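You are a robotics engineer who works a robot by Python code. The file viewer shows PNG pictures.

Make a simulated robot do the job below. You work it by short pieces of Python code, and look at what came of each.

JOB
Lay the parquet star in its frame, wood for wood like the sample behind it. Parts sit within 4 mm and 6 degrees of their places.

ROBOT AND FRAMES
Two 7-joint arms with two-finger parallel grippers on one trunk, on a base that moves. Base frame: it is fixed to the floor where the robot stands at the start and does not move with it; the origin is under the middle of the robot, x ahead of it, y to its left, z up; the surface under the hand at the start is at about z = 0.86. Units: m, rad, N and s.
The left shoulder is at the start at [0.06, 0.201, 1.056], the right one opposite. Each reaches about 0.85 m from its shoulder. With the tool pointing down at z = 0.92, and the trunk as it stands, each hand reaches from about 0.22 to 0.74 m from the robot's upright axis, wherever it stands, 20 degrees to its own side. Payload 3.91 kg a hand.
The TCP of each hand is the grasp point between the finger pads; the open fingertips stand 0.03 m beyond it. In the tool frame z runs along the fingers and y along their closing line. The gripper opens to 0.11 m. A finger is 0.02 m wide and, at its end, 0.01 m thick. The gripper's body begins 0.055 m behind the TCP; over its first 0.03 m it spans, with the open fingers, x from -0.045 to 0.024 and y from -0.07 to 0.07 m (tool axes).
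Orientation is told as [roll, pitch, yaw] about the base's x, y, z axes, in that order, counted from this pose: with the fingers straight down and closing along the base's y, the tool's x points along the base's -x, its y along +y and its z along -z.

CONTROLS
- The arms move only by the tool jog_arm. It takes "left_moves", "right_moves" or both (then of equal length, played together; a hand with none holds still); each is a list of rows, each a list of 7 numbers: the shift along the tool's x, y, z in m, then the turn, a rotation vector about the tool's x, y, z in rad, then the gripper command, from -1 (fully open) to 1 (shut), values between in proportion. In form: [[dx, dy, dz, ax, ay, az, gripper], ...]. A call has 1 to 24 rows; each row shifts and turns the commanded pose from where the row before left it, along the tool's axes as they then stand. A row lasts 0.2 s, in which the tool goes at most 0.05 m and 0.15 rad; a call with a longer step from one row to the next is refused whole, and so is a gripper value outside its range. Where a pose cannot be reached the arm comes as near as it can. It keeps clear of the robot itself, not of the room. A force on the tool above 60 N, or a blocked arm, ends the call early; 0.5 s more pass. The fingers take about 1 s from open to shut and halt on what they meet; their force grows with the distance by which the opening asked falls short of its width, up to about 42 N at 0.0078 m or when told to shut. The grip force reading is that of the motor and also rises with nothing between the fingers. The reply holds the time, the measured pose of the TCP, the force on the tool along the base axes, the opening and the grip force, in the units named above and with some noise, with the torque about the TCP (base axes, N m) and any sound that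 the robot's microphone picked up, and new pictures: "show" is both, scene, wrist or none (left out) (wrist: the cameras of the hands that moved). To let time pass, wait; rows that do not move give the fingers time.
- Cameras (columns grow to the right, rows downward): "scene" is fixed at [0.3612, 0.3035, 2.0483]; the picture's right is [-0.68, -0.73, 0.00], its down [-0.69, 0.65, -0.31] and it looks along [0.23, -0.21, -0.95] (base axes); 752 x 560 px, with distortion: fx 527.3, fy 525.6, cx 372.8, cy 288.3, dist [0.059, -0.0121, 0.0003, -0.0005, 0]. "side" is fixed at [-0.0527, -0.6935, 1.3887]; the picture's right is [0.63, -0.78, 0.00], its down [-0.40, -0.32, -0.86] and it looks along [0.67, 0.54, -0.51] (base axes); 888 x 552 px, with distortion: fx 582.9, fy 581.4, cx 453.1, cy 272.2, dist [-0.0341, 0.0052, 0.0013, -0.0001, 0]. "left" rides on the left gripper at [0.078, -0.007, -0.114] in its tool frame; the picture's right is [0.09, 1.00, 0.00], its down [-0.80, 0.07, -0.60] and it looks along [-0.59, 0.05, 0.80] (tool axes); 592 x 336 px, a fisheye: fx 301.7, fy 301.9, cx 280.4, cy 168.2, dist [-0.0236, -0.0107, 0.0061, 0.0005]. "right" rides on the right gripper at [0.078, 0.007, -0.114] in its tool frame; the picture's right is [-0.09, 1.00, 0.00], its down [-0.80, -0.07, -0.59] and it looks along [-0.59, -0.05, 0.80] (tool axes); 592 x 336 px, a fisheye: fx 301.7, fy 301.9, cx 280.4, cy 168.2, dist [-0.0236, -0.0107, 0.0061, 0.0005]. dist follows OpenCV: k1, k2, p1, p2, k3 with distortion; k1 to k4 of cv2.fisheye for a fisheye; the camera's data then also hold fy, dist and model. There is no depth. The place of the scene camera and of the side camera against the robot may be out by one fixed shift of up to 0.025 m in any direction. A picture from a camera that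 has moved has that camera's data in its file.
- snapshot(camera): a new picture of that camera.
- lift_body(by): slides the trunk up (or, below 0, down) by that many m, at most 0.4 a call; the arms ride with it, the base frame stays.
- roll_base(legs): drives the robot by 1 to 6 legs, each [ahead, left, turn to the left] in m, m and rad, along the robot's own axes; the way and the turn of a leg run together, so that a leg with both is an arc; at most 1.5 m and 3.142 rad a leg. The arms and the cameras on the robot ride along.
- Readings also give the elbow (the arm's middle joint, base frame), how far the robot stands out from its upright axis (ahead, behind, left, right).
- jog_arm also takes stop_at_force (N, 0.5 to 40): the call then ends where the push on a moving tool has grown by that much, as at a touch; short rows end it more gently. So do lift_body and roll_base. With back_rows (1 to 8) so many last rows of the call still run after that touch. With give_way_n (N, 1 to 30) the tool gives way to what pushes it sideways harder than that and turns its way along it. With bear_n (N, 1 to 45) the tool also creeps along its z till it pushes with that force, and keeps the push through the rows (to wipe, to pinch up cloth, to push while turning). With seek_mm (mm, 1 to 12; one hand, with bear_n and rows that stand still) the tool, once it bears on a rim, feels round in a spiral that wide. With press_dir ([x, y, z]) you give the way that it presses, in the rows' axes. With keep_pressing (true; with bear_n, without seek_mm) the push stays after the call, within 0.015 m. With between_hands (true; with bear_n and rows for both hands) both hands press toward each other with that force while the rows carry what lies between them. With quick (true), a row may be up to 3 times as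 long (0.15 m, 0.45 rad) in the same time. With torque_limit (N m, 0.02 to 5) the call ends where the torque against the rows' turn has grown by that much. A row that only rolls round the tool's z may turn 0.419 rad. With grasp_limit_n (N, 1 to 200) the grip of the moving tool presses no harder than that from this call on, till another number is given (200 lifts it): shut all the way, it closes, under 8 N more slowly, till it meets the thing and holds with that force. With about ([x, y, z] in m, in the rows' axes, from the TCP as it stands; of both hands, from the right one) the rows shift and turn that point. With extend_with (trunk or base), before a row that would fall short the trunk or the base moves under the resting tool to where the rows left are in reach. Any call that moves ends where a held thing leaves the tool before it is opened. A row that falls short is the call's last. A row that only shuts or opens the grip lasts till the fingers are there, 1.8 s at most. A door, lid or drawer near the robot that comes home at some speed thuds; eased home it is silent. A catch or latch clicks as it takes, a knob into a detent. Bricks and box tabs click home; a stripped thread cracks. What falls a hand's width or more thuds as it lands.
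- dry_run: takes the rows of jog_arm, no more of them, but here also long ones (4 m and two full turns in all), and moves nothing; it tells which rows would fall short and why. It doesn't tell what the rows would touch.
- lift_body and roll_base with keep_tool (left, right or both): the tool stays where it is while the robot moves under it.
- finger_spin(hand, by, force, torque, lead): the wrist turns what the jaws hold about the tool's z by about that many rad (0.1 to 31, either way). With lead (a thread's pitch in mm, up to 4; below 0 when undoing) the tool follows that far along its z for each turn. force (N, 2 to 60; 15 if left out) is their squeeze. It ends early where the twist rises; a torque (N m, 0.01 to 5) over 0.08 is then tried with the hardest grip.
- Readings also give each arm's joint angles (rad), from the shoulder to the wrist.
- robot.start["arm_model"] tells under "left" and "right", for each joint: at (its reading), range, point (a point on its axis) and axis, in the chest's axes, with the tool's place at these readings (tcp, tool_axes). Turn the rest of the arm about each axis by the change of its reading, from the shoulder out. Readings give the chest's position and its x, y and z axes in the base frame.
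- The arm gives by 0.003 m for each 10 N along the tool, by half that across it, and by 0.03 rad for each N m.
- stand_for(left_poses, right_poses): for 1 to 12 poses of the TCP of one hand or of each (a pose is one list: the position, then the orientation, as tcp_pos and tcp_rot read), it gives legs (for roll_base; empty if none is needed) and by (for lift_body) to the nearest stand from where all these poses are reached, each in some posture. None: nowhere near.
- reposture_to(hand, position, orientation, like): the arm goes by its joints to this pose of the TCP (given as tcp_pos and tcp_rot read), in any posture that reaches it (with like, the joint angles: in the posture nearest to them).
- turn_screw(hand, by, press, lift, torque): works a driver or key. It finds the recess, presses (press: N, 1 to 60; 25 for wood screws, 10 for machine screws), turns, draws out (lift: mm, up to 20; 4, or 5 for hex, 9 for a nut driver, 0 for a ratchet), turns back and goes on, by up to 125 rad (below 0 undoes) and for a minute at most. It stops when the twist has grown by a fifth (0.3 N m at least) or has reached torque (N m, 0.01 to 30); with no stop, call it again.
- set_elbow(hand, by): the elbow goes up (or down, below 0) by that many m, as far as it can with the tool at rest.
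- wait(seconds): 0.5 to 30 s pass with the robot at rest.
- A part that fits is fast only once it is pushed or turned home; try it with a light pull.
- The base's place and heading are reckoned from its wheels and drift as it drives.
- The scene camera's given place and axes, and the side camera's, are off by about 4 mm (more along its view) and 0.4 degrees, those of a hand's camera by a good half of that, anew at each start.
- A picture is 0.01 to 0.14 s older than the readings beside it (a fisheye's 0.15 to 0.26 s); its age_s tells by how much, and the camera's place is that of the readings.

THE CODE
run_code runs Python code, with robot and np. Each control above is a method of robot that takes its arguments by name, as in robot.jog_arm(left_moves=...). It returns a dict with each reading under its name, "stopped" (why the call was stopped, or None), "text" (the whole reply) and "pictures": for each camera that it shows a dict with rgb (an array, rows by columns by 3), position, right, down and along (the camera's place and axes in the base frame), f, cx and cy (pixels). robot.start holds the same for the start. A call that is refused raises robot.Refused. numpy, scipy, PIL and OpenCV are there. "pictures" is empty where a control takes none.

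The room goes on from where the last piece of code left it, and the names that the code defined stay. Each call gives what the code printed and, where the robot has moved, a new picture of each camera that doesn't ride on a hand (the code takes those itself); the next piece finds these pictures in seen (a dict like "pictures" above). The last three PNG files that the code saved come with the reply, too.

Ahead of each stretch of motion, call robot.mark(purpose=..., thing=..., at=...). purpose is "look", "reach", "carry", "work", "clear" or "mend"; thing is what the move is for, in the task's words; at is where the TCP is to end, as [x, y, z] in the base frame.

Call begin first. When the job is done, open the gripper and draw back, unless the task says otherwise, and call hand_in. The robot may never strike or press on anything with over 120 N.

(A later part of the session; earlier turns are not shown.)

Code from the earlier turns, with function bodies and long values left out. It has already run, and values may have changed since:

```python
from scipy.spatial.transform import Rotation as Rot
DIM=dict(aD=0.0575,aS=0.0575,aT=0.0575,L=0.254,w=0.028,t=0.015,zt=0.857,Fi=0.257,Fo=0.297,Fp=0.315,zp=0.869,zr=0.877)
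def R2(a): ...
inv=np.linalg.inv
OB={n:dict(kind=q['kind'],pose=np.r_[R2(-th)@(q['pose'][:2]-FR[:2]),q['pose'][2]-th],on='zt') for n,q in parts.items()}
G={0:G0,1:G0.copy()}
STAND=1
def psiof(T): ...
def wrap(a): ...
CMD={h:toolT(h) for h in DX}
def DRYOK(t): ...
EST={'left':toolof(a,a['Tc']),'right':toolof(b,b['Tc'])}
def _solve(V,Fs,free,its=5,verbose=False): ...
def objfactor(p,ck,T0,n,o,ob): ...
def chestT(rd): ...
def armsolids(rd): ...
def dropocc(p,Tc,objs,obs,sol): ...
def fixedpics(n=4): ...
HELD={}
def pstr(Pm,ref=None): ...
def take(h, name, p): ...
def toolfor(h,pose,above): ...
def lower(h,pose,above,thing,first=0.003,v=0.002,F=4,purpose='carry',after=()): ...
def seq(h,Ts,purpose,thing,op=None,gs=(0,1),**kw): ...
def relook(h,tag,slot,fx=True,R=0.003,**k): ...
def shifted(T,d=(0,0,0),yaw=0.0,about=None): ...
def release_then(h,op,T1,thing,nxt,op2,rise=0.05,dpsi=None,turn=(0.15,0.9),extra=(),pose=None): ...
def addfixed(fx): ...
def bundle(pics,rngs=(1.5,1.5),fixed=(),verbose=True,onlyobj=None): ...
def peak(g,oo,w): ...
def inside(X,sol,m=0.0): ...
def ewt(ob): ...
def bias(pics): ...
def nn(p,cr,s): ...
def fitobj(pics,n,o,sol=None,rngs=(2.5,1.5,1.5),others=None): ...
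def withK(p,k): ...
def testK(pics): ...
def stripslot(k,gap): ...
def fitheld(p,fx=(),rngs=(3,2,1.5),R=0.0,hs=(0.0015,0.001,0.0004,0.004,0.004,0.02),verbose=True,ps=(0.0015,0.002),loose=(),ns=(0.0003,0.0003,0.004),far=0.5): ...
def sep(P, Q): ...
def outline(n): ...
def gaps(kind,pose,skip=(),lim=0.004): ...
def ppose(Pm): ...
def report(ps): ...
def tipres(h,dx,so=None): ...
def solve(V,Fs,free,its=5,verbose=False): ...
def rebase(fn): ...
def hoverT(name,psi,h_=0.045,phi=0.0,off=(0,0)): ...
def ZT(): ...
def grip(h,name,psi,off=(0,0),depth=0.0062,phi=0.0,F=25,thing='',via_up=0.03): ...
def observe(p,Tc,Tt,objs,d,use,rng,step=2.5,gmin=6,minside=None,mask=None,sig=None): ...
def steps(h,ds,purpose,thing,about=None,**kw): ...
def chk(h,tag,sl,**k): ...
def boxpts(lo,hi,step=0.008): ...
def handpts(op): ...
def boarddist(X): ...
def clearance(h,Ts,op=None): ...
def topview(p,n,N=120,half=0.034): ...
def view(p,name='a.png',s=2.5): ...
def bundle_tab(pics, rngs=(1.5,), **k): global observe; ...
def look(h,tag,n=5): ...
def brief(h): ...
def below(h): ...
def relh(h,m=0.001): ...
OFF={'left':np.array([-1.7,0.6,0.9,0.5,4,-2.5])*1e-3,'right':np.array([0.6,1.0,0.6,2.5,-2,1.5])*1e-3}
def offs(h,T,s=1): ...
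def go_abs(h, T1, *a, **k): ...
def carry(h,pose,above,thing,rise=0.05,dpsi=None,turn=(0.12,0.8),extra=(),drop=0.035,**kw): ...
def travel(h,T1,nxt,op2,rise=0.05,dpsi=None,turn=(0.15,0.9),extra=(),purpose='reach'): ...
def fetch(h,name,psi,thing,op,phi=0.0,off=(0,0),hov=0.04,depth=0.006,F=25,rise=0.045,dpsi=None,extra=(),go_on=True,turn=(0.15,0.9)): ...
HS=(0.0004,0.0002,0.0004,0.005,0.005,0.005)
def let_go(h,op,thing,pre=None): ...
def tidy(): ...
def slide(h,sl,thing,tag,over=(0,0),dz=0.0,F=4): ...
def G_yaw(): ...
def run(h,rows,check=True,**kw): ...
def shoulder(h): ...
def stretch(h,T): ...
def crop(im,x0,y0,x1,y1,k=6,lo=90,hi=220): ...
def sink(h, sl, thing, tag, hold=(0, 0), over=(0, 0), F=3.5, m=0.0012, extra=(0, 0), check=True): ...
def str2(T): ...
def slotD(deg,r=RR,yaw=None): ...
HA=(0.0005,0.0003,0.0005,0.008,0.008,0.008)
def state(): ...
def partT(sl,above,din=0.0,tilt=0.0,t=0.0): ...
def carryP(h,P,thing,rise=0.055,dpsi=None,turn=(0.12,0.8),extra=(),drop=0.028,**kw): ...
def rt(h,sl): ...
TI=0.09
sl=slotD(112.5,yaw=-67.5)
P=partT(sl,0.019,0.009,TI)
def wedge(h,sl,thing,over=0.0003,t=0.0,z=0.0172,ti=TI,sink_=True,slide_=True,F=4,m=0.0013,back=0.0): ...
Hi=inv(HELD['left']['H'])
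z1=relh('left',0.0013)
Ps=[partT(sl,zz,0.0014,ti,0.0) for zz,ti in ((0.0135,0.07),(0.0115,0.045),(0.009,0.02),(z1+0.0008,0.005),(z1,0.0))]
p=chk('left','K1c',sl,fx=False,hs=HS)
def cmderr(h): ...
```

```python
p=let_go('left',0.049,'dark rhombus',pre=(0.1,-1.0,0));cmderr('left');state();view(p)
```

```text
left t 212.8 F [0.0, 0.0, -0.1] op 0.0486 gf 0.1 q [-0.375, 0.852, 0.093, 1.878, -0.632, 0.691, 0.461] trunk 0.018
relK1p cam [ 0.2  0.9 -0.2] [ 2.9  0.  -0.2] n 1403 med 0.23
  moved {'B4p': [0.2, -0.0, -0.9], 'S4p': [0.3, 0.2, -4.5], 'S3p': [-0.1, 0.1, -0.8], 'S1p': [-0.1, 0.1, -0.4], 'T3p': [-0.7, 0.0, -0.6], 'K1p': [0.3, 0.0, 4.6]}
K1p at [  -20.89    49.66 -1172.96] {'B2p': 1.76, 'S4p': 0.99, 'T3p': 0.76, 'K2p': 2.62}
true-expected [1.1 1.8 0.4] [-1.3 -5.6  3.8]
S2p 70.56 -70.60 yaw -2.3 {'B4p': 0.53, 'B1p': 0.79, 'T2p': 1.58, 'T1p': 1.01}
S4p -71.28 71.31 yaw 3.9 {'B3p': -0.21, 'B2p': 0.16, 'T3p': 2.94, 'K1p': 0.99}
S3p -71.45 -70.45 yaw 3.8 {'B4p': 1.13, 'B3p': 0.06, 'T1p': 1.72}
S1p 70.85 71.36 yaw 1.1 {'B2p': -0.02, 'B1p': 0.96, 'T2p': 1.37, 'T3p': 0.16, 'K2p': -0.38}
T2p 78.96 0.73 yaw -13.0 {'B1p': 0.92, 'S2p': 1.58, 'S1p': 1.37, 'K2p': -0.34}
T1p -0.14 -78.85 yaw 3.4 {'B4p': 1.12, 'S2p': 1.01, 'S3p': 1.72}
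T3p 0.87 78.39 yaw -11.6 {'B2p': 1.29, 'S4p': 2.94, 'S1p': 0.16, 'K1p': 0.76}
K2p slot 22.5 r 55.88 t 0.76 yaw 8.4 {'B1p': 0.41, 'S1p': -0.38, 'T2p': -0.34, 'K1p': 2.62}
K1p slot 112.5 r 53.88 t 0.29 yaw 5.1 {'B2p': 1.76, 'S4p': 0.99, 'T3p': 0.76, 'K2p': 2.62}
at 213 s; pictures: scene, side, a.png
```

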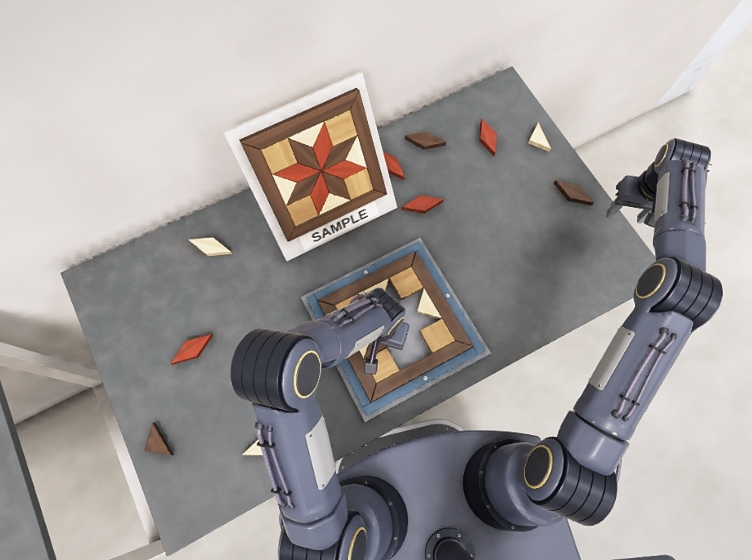

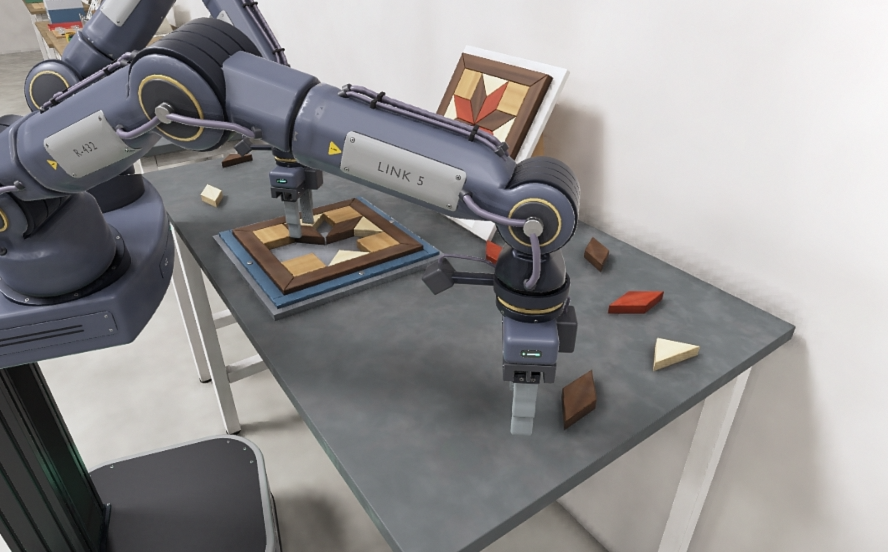

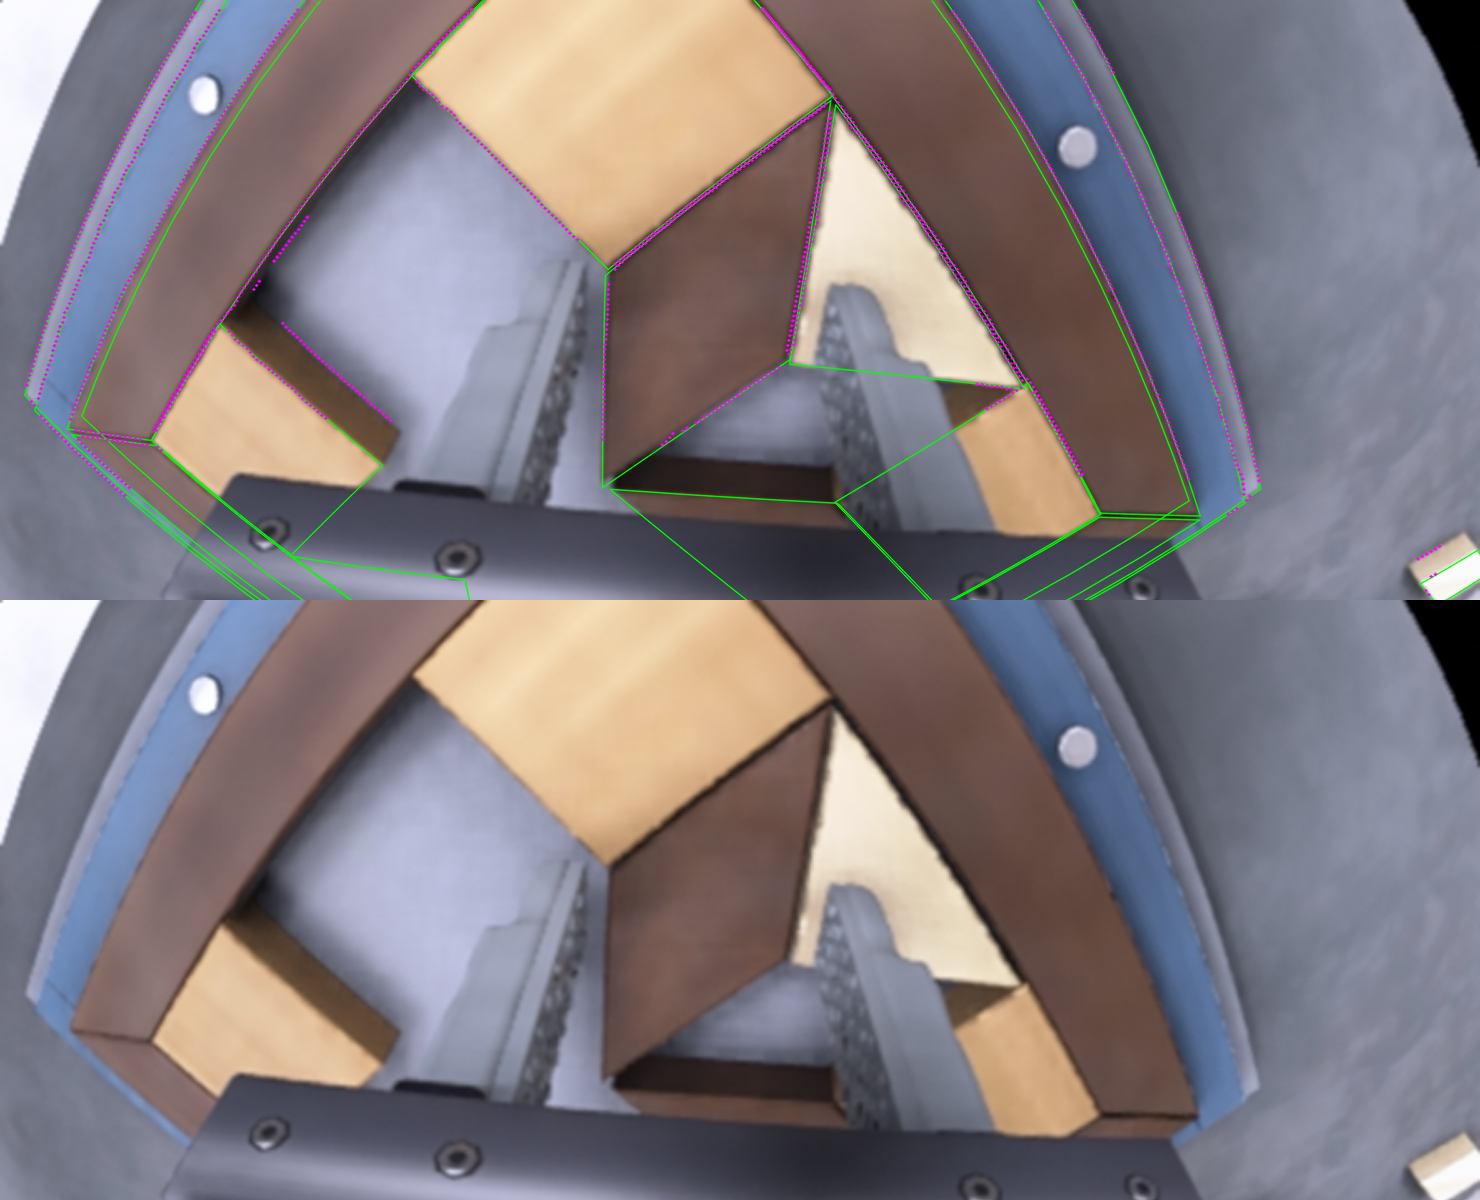

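```python
tidy();CMD['left'][:3,3]+=G[1][:3,:3]@np.array([-0.2,0.8,1.2])*1e-3
OFF['left']=np.array([-1.1,1.4,0.1,0.5,0.5,-2.0])*1e-3;OFF['right']=np.array([-0.2,-0.1,-0.1,2,-0.5,0.5])*1e-3
p=fetch('left','R1',wrap(OB['R1']['pose'][2]-np.pi+np.pi/8),'red rhombus',0.056,depth=0.0058,rise=0.04);cmderr('left');view(p)
```

```text
left t 217.3 F [-0.4, -0.3, 0.1] op 0.0558 gf 0.0 q [0.55, 0.66, 0.136, 1.459, -0.503, 0.932, -0.901] trunk 0.018
hovR1 cam [-0.2 -1.   1.3] [ 2.5 -1.1  0.1] n 379 med 0.28
  moved {'R1': [1.6, 0.3, 8.0]}
left t 219.9 F [-0.4, 0.7, 0.1] op 0.0394 gf 23.2 q [0.59, 0.756, 0.145, 1.454, -0.552, 0.841, -0.876] trunk 0.018
gripR1 cam [-0.  -0.6  0.1] [ 0.9 -0.1  0.5] n 227 med 0.25
  held d [-0.05 -0.01 -0.03] [-0.4 -0.5  0.4] sd [0.17 0.2  0.4  2.94 2.97 3.65] n 157
tool-aim [ 0.4 -0.8 -0.2] moved by the grip: xy [ 1.08 -1.73] mm yaw 3.5 mrad, -11.1 over floor, tilt [-0.7 -0.7] tip in part [1.1  0.42 9.94] op 0.0394
true-expected [ 1.8 -1.1  2. ] [6.2 0.1 6.8]
at 220 s; pictures: scene, side, a.png
```

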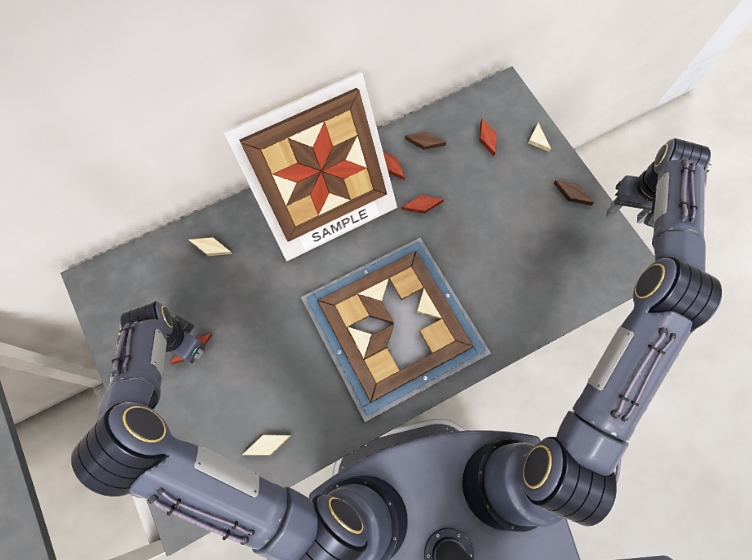

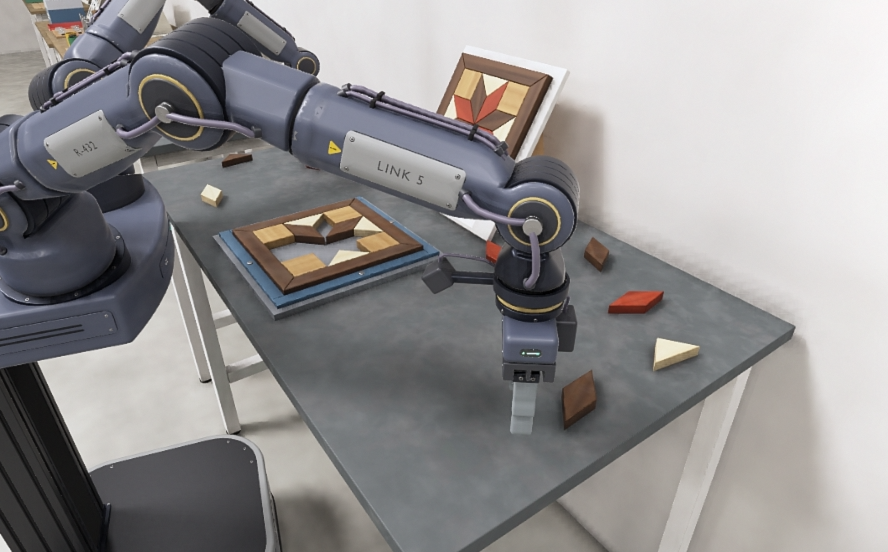

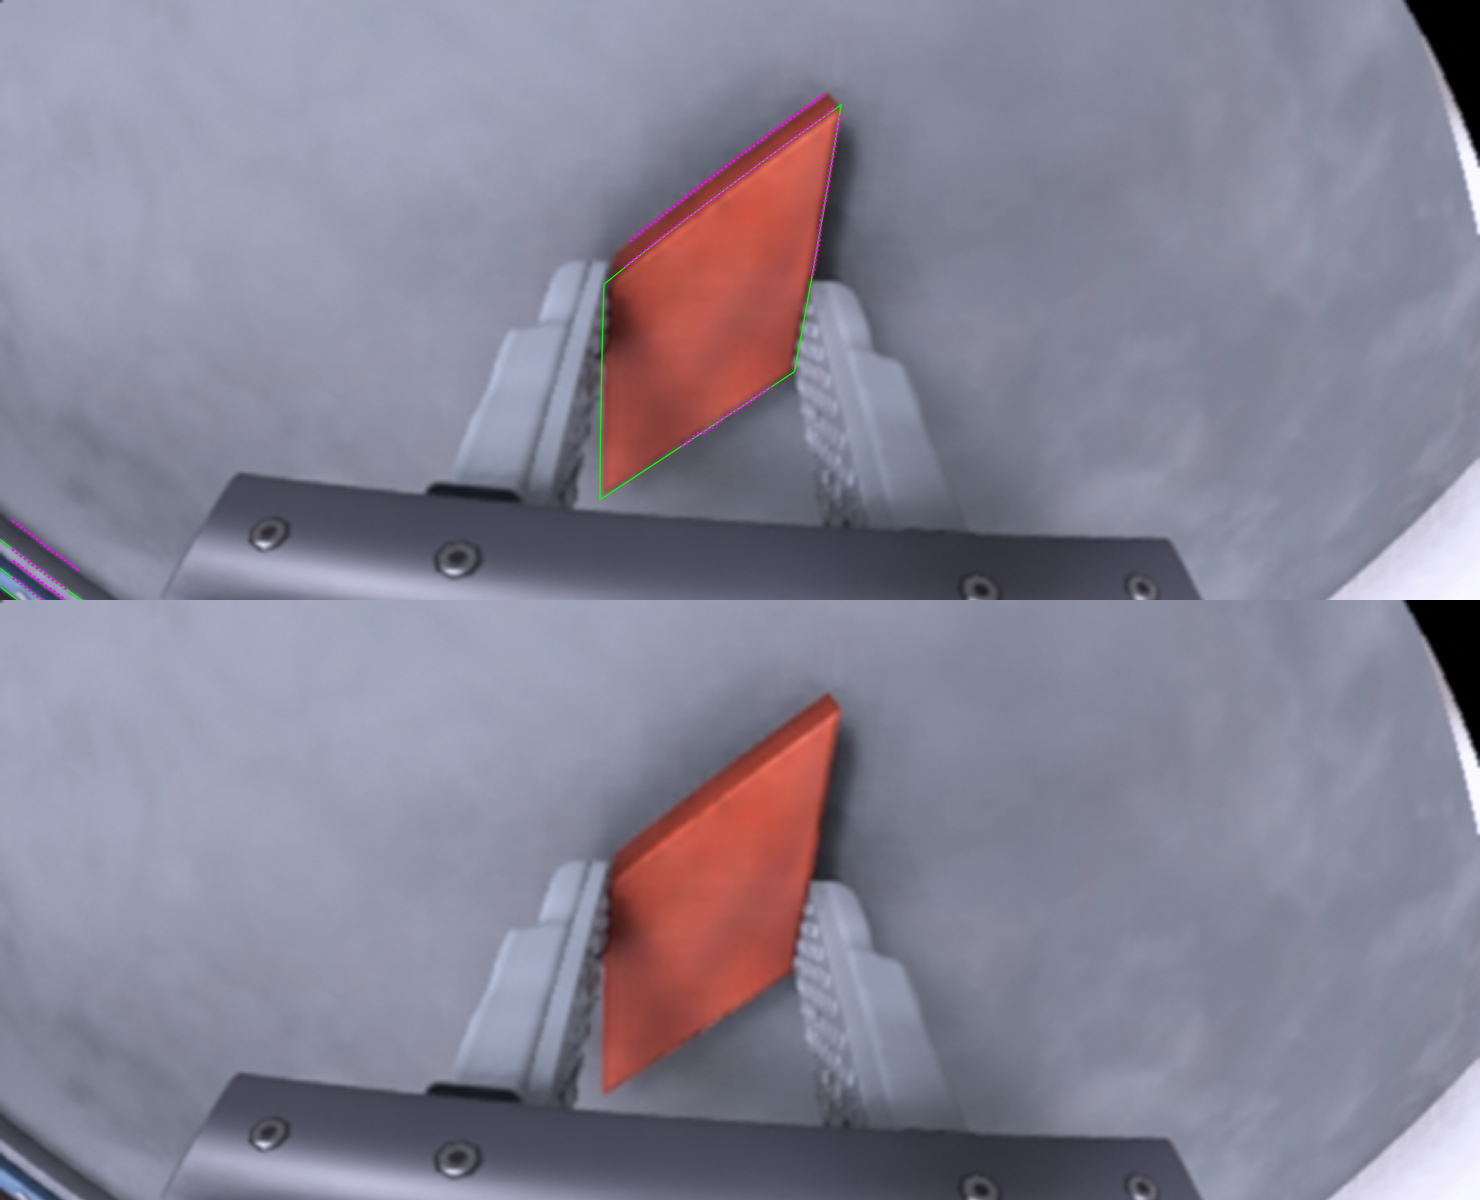

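```python
sl=slotD(67.5);P=partT(sl,0.0205,0.010,TI,-0.0005);print(np.degrees(psiof(P@inv(HELD['left']['H']))),relh('left'))
carryP('left',P,'red rhombus',rise=0.058)
p=chk('left','R1a',sl,fx=False,R=0.004,hs=HA);rt('left',sl);cmderr('left');state();view(p)
```

```text
-90.16854361794476 0.007117202158899407
left t 225.1 F [0.0, 0.9, 0.4] op 0.0394 gf 23.2 q [-0.148, 0.85, 0.286, 1.782, -0.693, 0.763, -0.394] trunk 0.018
R1a cam [-0.5  0.6 -1.2] [-1.  -1.7 -2.7] n 1733 med 0.26
  moved {'B3p': [0.1, -0.1, 0.8], 'B2p': [0.3, 0.1, -0.7], 'B1p': [0.1, 0.4, 3.5], 'S4p': [0.2, 0.0, -2.0], 'S1p': [0.3, -0.2, -1.9], 'T2p': [0.2, -0.1, 0.5], 'K2p': [-0.3, 0.1, 3.0], 'K1p': [0.4, -0.3, -1.8]}
  held d [-0.32 -0.01 -0.06] [-1.8 -0.7 -2.9] sd [0.19 0.17 0.36 6.57 6.94 3.62] n 133
xy [-3.16 -8.23] mm yaw 5.5 mrad, 20.8 over floor, tilt [29.3 85.1]
  gaps {'S1p': 3.87, 'T3p': 1.89, 'K2p': -2.69, 'K1p': -2.28} tool-aim [0.07 1.56 0.26] [-1.3 -3.1  2.9] tq [0.0, 0.02, 0.01]
  out -8.82 side -0.23 mm, yaw 5.5, over floor 20.8, tilt out 90 side 5 F(out,side,z) [-0.   0.2] -0.39
true-expected [0.1 1.6 0.3] [-1.3 -3.1  2.9]
S2p 70.56 -70.60 yaw -2.3 {'B4p': 0.53, 'B1p': 1.13, 'T2p': 1.47, 'T1p': 1.01}
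S4p -71.12 71.34 yaw 2.0 {'B3p': -0.02, 'B2p': 0.36, 'T3p': 2.76, 'K1p': 1.26}
S3p -71.45 -70.45 yaw 3.8 {'B4p': 1.12, 'B3p': -0.07, 'T1p': 1.71}
S1p 71.17 71.19 yaw -0.9 {'B2p': 0.27, 'B1p': 0.63, 'T2p': 1.26, 'T3p': 0.49, 'K2p': -0.83}
T2p 79.19 0.61 yaw -12.5 {'B1p': 0.67, 'S2p': 1.47, 'S1p': 1.26, 'K2p': 0.15}
T1p -0.14 -78.85 yaw 3.4 {'B4p': 1.12, 'S2p': 1.01, 'S3p': 1.71}
T3p 0.94 78.48 yaw -9.9 {'B2p': 1.44, 'S4p': 2.76, 'S1p': 0.49, 'K1p': 0.86}
K2p slot 22.5 r 55.65 t 0.95 yaw 11.4 {'B1p': 0.72, 'S1p': -0.83, 'T2p': 0.15, 'K1p': 2.08}
K1p slot 112.5 r 53.41 t 0.05 yaw 3.3 {'B2p': 2.23, 'S4p': 1.26, 'T3p': 0.86, 'K2p': 2.08}
at 226 s; pictures: scene, side, a.png
```

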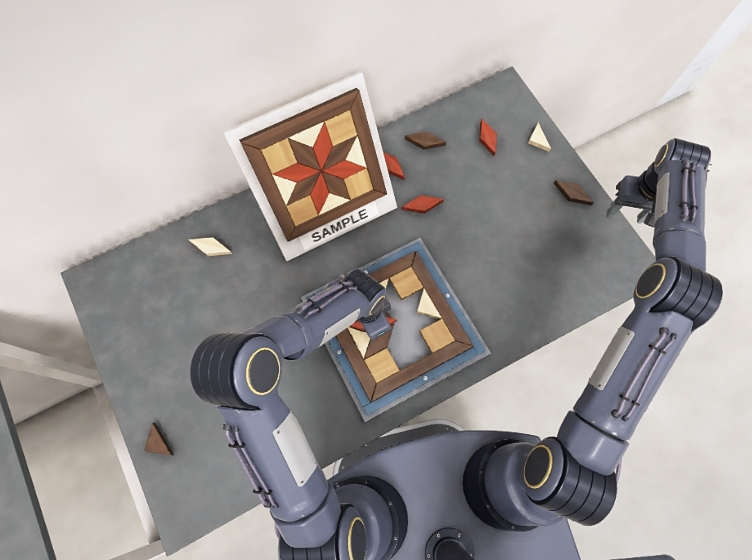

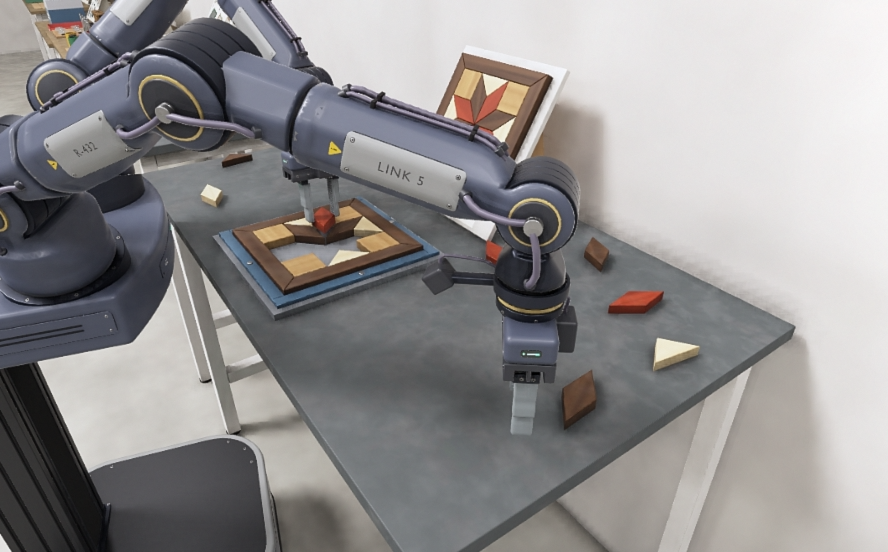

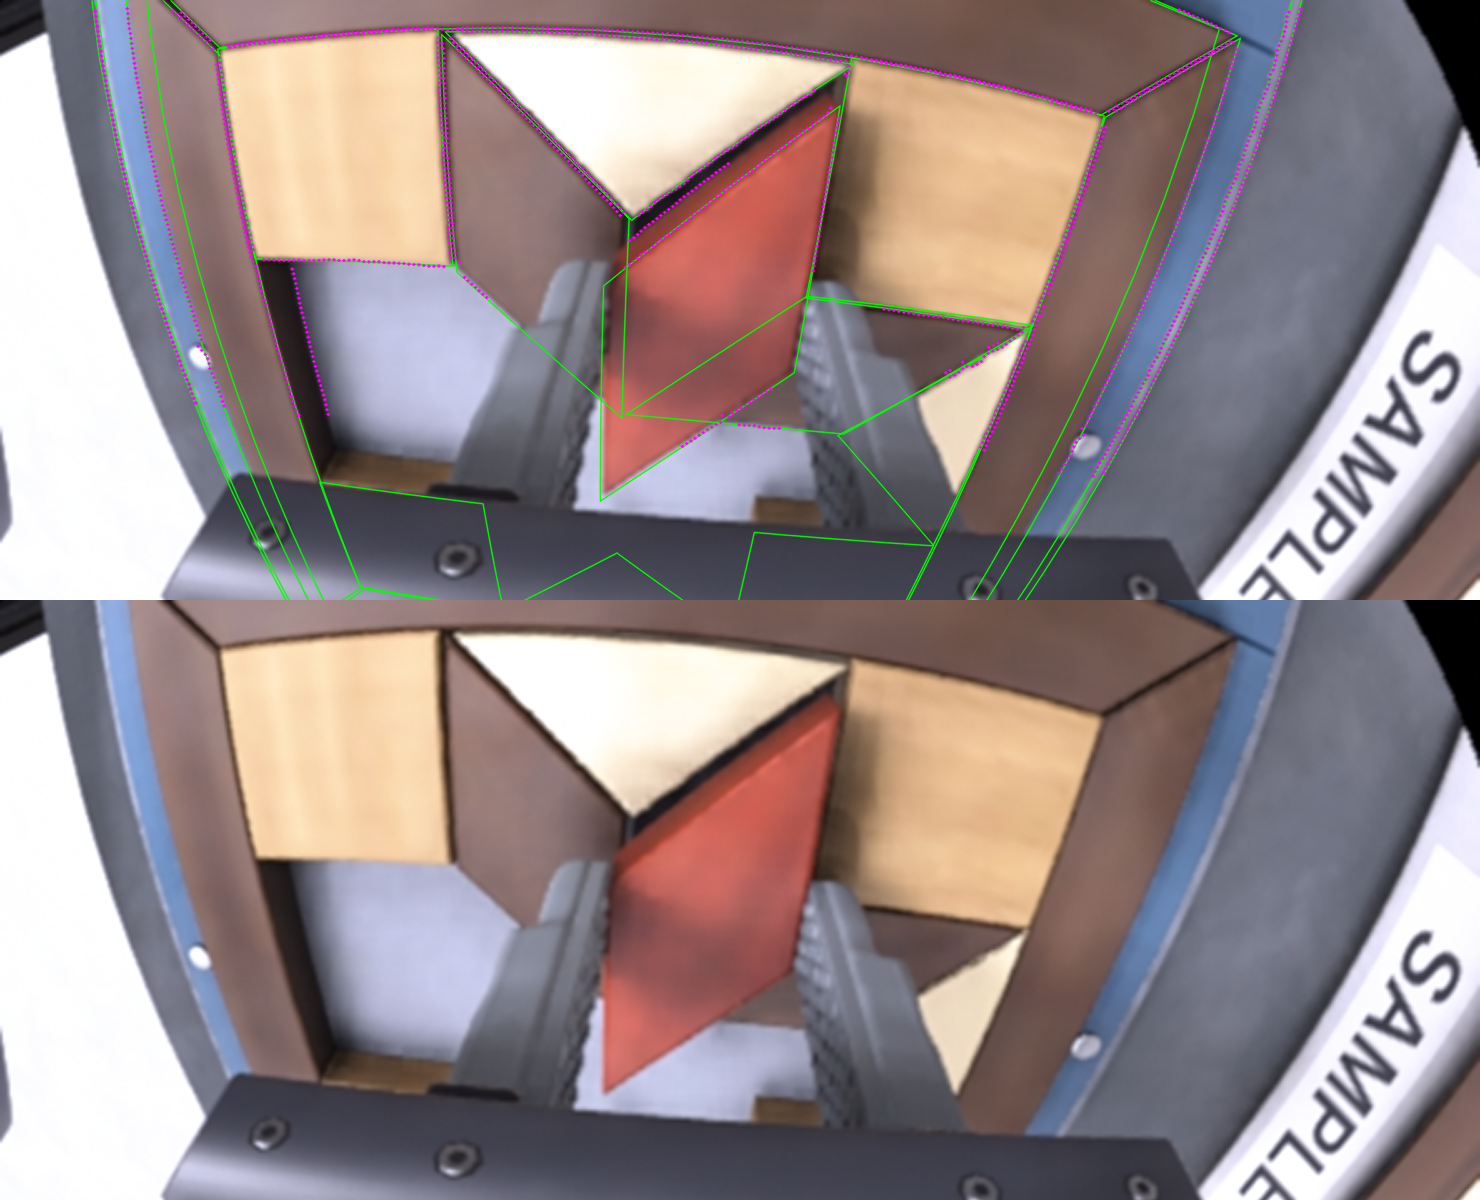

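```python
def nose(h,sl,thing,over=0.0,t=0.0,z=0.0172,ti=TI,F=4):
    Pm=EST[h]@HELD[h]['H'];a=np.arctan2(sl[1],sl[0]);d0=-(R2(-a)@(Pm[:2,3]-sl[:2]))[0];Hi=inv(HELD[h]['H']);z0=Pm[2,3]-DIM['zp']
    Ps=[partT(sl,z+(z0-z)*g,d0*f-over*(1-f),ti,t) for f,g in ((0.95,0.35),(0.72,0.0),(0.35,0),(0.1,0),(0.0,0))]
    r=seq(h,[EST[h].copy()]+[P@Hi for P in Ps],'carry',thing,stop_at_force=F);steps.aim=EST[h].copy();return r
nose('left',sl,'red rhombus',over=0.0)
p=chk('left','R1b',sl,fx=False,hs=HS,loose=['T3p']);rt('left',sl);state();view(p)
```

```text
left t 226.9 F [-0.5, 0.4, 0.1] op 0.0394 gf 23.5 q [-0.131, 0.85, 0.284, 1.785, -0.696, 0.759, -0.419] trunk 0.018
R1b cam [ 0.1 -0.4 -1.6] [-1.4 -1.8 -2. ] n 1638 med 0.21
  moved {'B3p': [0.2, -0.1, 0.0], 'B1p': [0.2, 0.2, 0.8], 'S4p': [0.2, 0.1, -0.4], 'S1p': [0.3, 0.1, -2.5], 'T2p': [0.2, -0.2, -1.1], 'T3p': [0.0, 0.6, 13.9], 'K2p': [-0.4, 0.2, 4.1], 'K1p': [0.2, -0.3, -1.4]}
  held d [0.04 0.03 0.03] [ 0.7  0.2 -0.4] sd [0.16 0.14 0.31 4.59 4.64 2.88] n 107
xy [ 0.47 -1.22] mm yaw -2.5 mrad, 18.1 over floor, tilt [31.8 84.4]
  gaps {'B2p': 1.56, 'S1p': 0.5, 'T3p': 0.41, 'K2p': -0.87, 'K1p': 0.95} tool-aim [ 0.31 -1.2   0.96] [-1.6 -3.5 -2.6] tq [0.01, 0.0, 0.01]
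  out -0.95 side -0.90 mm, yaw -2.5, over floor 18.1, tilt out 90 side 3 F(out,side,z) [-0.2 -0.2] -0.29
S2p 70.56 -70.60 yaw -2.3 {'B4p': 0.53, 'B1p': 1.39, 'T2p': 1.26, 'T1p': 1.01}
S4p -70.94 71.40 yaw 1.5 {'B3p': 0.0, 'B2p': 0.4, 'T3p': 2.33, 'K1p': 1.37}
S3p -71.45 -70.45 yaw 3.8 {'B4p': 1.12, 'B3p': -0.24, 'T1p': 1.71}
S1p 71.47 71.26 yaw -3.4 {'B2p': 0.29, 'B1p': 0.41, 'T2p': 1.46, 'T3p': 1.11, 'K2p': -1.18}
T2p 79.41 0.43 yaw -13.6 {'B1p': 0.61, 'S2p': 1.26, 'S1p': 1.46, 'K2p': 0.78}
T1p -0.14 -78.85 yaw 3.4 {'B4p': 1.12, 'S2p': 1.01, 'S3p': 1.71}
T3p 0.98 79.05 yaw 4.0 {'B2p': 1.01, 'S4p': 2.33, 'S1p': 1.11, 'K1p': 1.44}
K2p slot 22.5 r 55.33 t 1.24 yaw 15.5 {'B1p': 1.41, 'S1p': -1.18, 'T2p': 0.78, 'K1p': 1.6}
K1p slot 112.5 r 53.04 t -0.04 yaw 1.8 {'B2p': 2.59, 'S4p': 1.37, 'T3p': 1.44, 'K2p': 1.6}
at 227 s; pictures: scene, side, a.png
```

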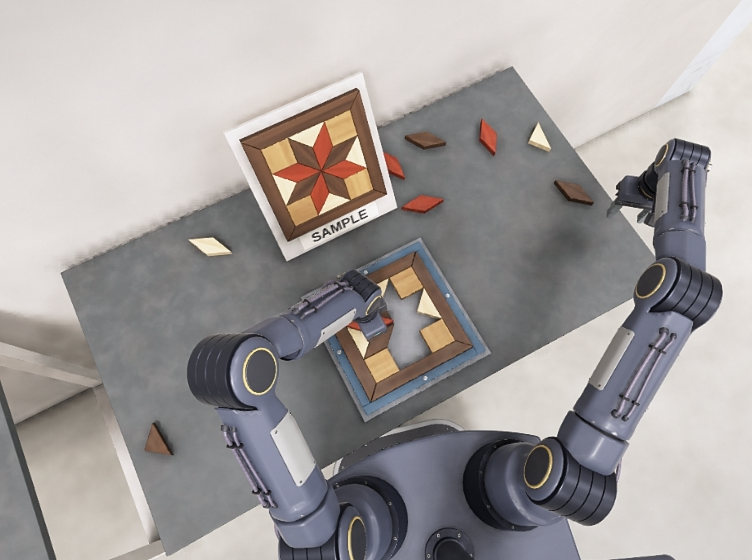

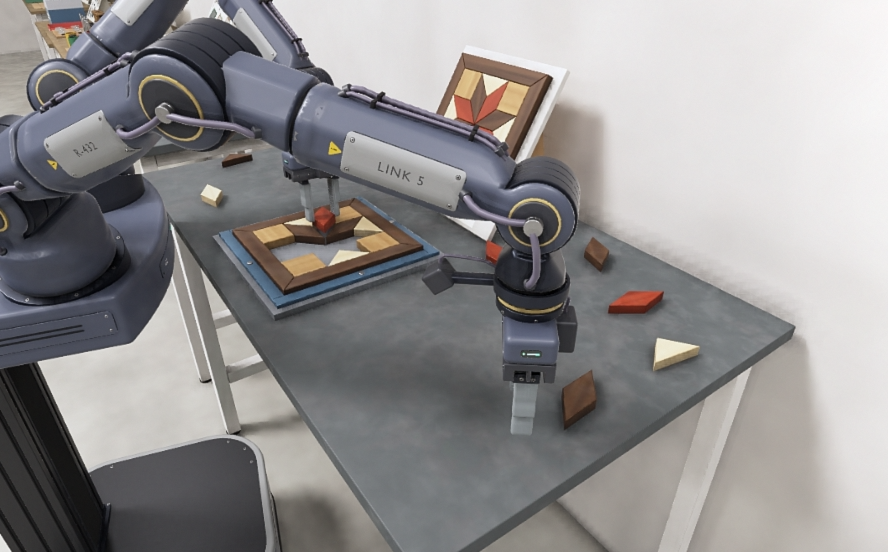

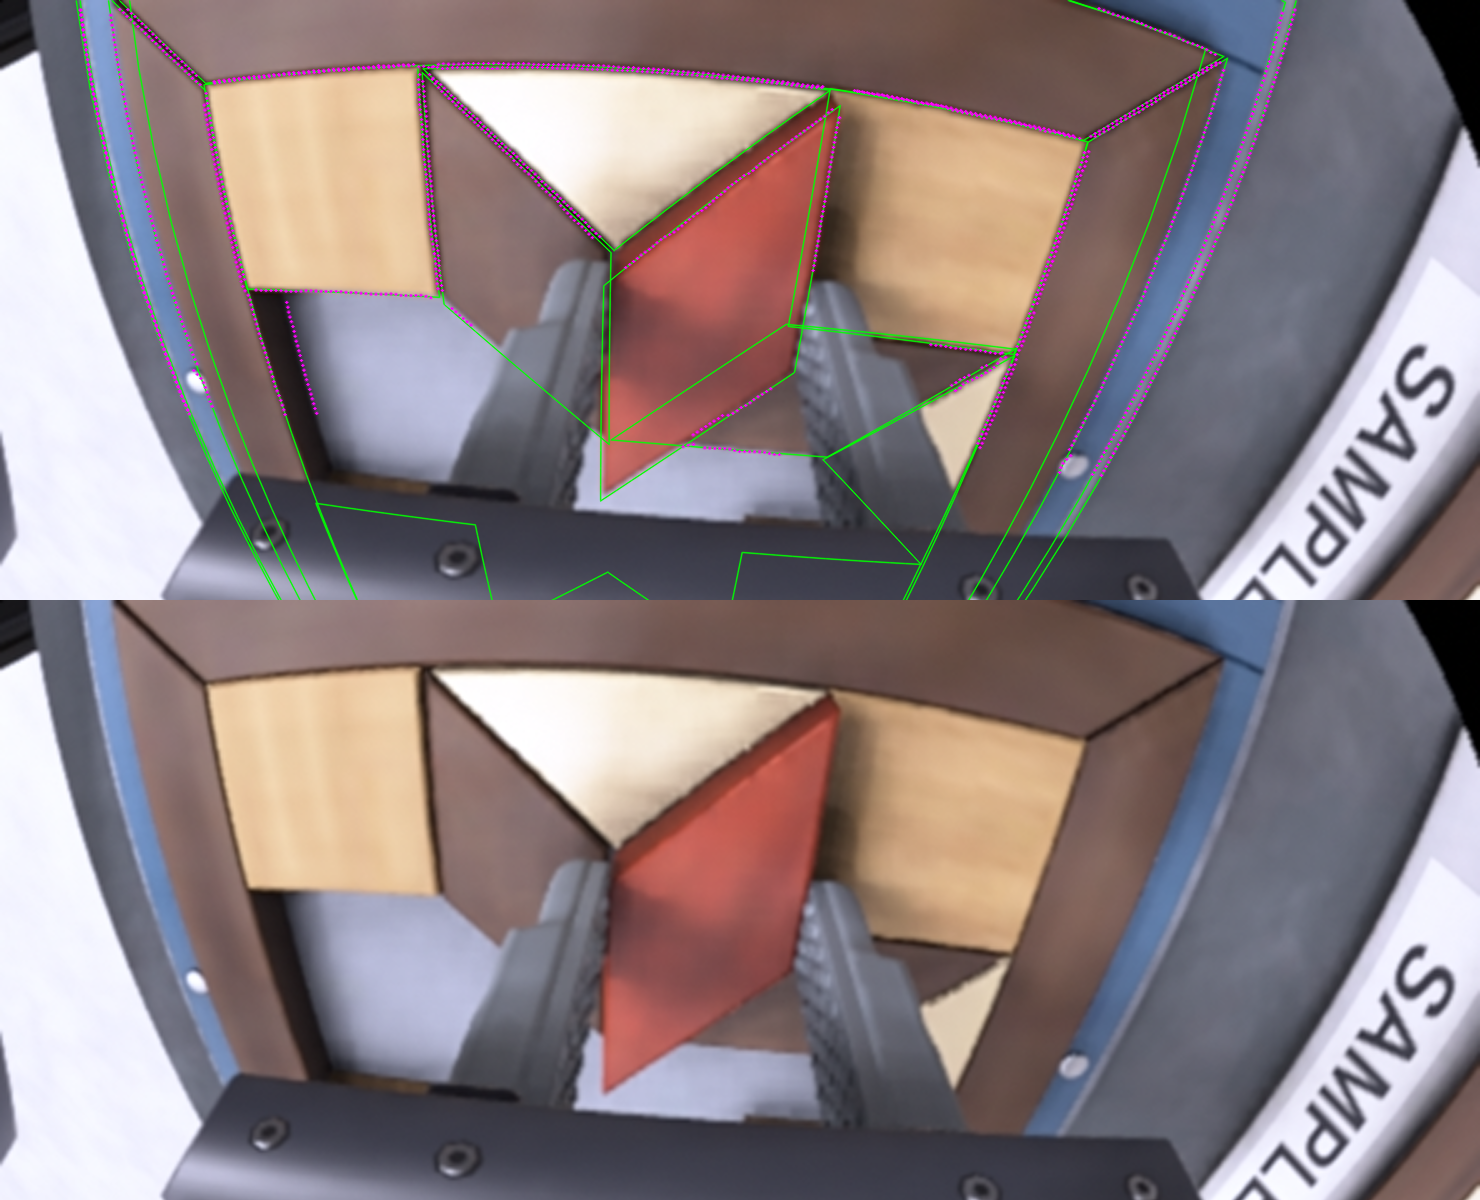

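```python
OB['K2p']['pose']=np.r_[R2(np.pi/8)@[0.0556,0.0007],np.pi/8+0.006]
OB['K1p']['pose']=np.r_[R2(5*np.pi/8)@[0.0539,0.0002],5*np.pi/8-np.pi+0.004]
NS=(0.0001,0.0001,0.002)
def nudge(h,sl,thing,ds,F=4):
    a=np.arctan2(sl[1],sl[0]);Pm=EST[h]@HELD[h]['H']
    return steps(h,[(*(R2(a)@np.array(d[:2])),*d[2:]) for d in ds],'carry',thing,about=Pm[:3,3],stop_at_force=F)
nudge('left',sl,'red rhombus',[(0.6,0.7,-0.6,1.5),(1.0,1.2,-1.0,2.5)])
p=chk('left','R1c',sl,fx=False,hs=HS,loose=['T3p'],ns=NS);rt('left',sl);view(p)
```

```text
left t 228.2 F [-0.5, -2.2, 0.4] op 0.0394 gf 23.4 q [-0.126, 0.852, 0.286, 1.785, -0.695, 0.759, -0.424] trunk 0.018
R1c cam [-0.1  1.3 -1.8] [-0.9 -1.3 -2.2] n 1617 med 0.25
  moved {'T3p': [-1.0, 0.8, 1.8]}
  held d [ 0.02 -0.    0.09] [0.2 0.9 0.3] sd [0.16 0.14 0.31 4.6  4.66 2.9 ] n 107
xy [-0.47 -0.23] mm yaw -4.9 mrad, 16.8 over floor, tilt [38.2 83.6]
  gaps {'B2p': 0.66, 'S1p': 1.37, 'T3p': 0.31, 'K2p': 1.12, 'K1p': 0.26} tool-aim [ 0.06 -0.4  -0.28] [-0.2  6.  -5.1] tq [-0.09, -0.02, -0.07]
  out -0.39 side 0.34 mm, yaw -4.9, over floor 16.8, tilt out 92 side -3 F(out,side,z) [-1.9 -1.2] 0.56
at 229 s; pictures: scene, side, a.png
```

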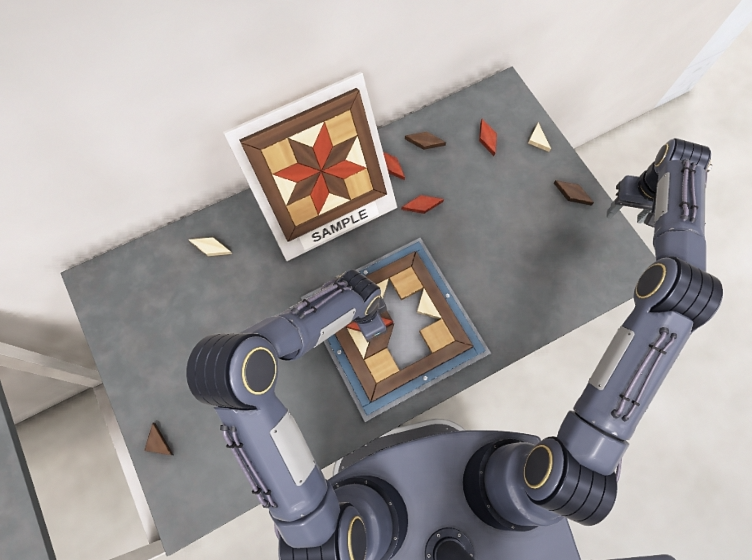

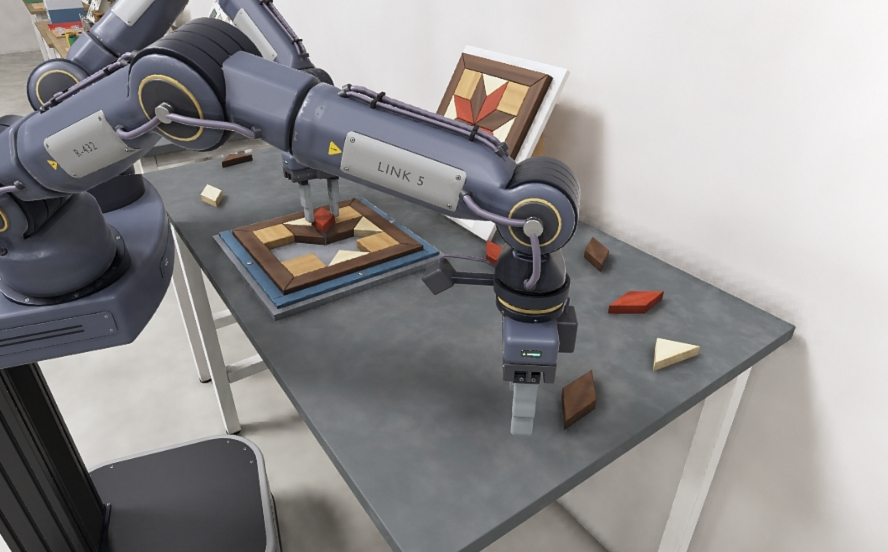

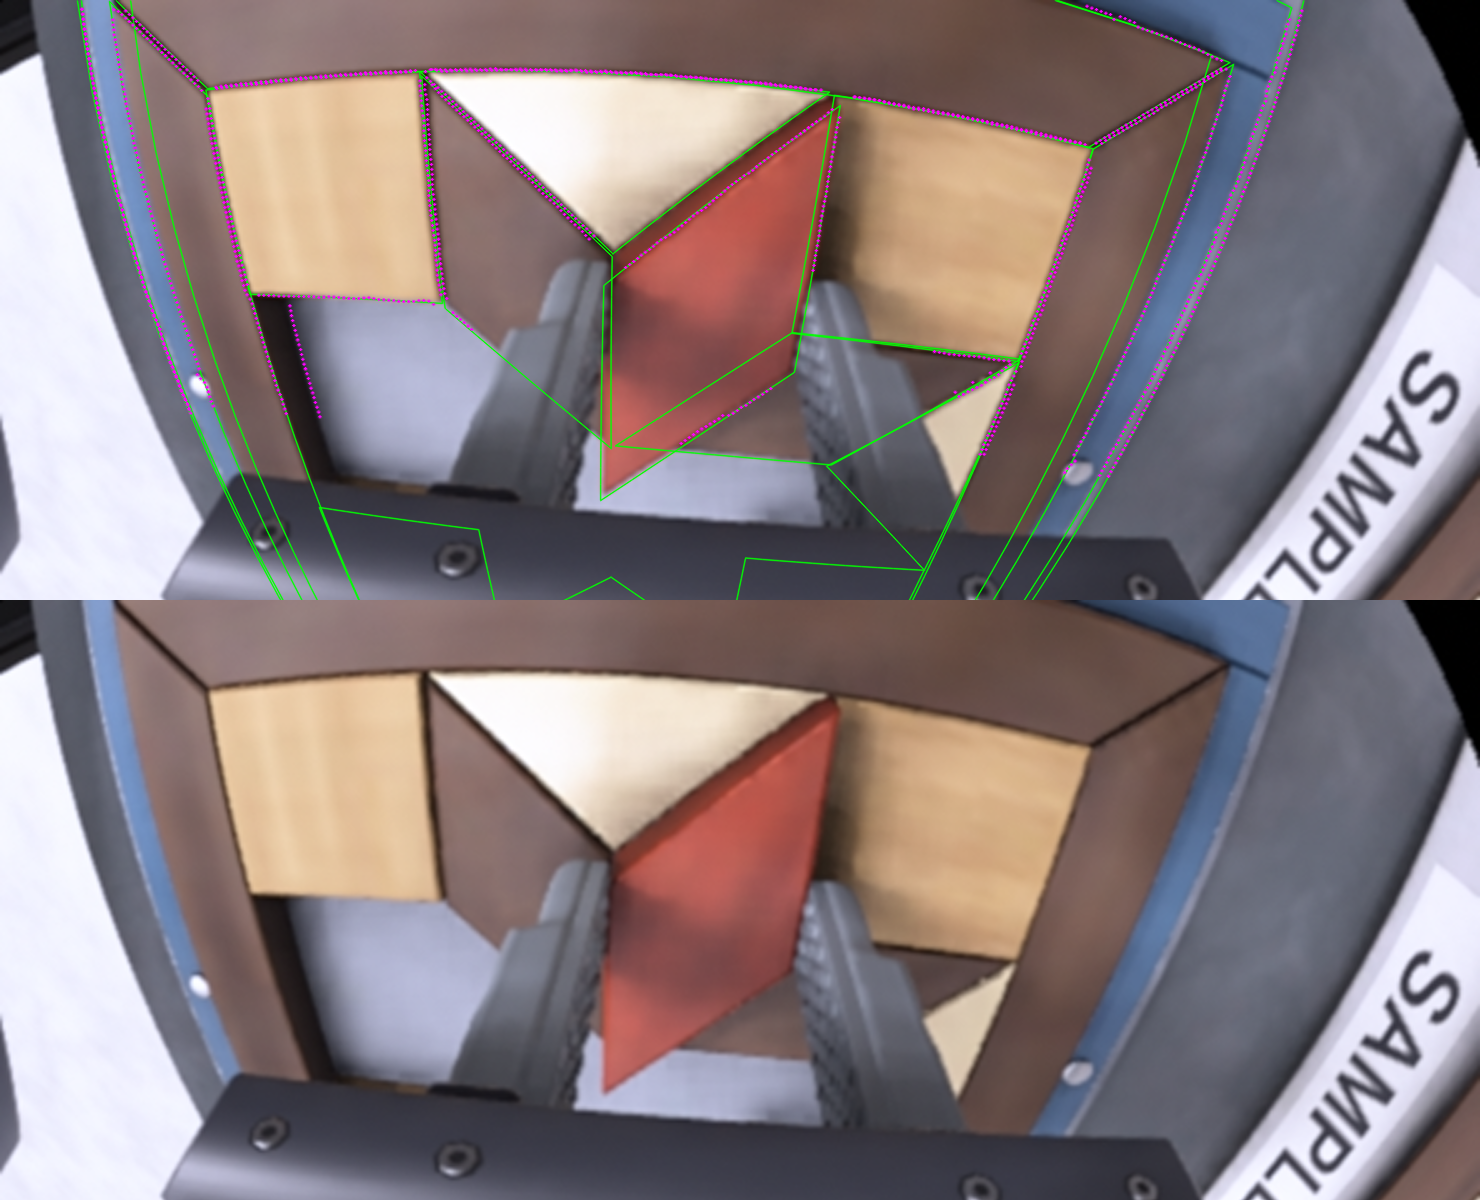

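```python
def settle(h,sl,thing,din0,din1,t=0.0,ti=TI,F=4.5,m=0.0014,yaw=0.0):
    Hi=inv(HELD[h]['H']);z1=relh(h,m);zl=max(0.0112,z1+0.003);s_=np.array(sl)+[0,0,yaw]
    Ps=[partT(s_,zz,din0+(din1-din0)*g,ti*f,t) for zz,f,g in ((0.0158,1,0.1),(0.0146,1,0.3),(0.013,0.97,0.6),(zl,0.8,0.9),(zl+(z1-zl)*0.45,0.45,1),(zl+(z1-zl)*0.8,0.15,1),(z1,0,1))]
    r=seq(h,[EST[h].copy()]+[P@Hi for P in Ps],'carry',thing,stop_at_force=F);steps.aim=EST[h].copy();return r
settle('left',sl,'red rhombus',0.0004,0.0011,t=0.0001)
p=chk('left','R1d',sl,fx=False,hs=HS,ns=NS);rt('left',sl);view(p)
```

```text
left t 230.5 F [-0.5, -1.3, 0.1] op 0.0394 gf 23.2 q [-0.222, 0.888, 0.218, 1.768, -0.747, 0.785, -0.326] trunk 0.018
R1d cam [ 0.6 -0.2 -0.9] [-2.6 -3.1 -1.6] n 1637 med 0.23
  held d [-0.12 -0.08  0.06] [ 0.2 -0.1 -1.4] sd [0.16 0.14 0.31 4.64 4.59 2.79] n 107
xy [-0.37 -0.55] mm yaw 6.8 mrad, 6.8 over floor, tilt [-3.9 -1.6]
  gaps {'B2p': 0.7, 'S1p': 1.23, 'T3p': 0.62, 'K2p': 0.87, 'K1p': 0.67} tool-aim [ 0.06  0.48 -0.54] [ 1.7 -4.1  5.4] tq [-0.09, 0.02, 0.01]
  out -0.64 side 0.13 mm, yaw 6.8, over floor 6.8, tilt out -3 side 3 F(out,side,z) [-1.7 -1. ] -0.17
at 231 s; pictures: scene, side, a.png
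```

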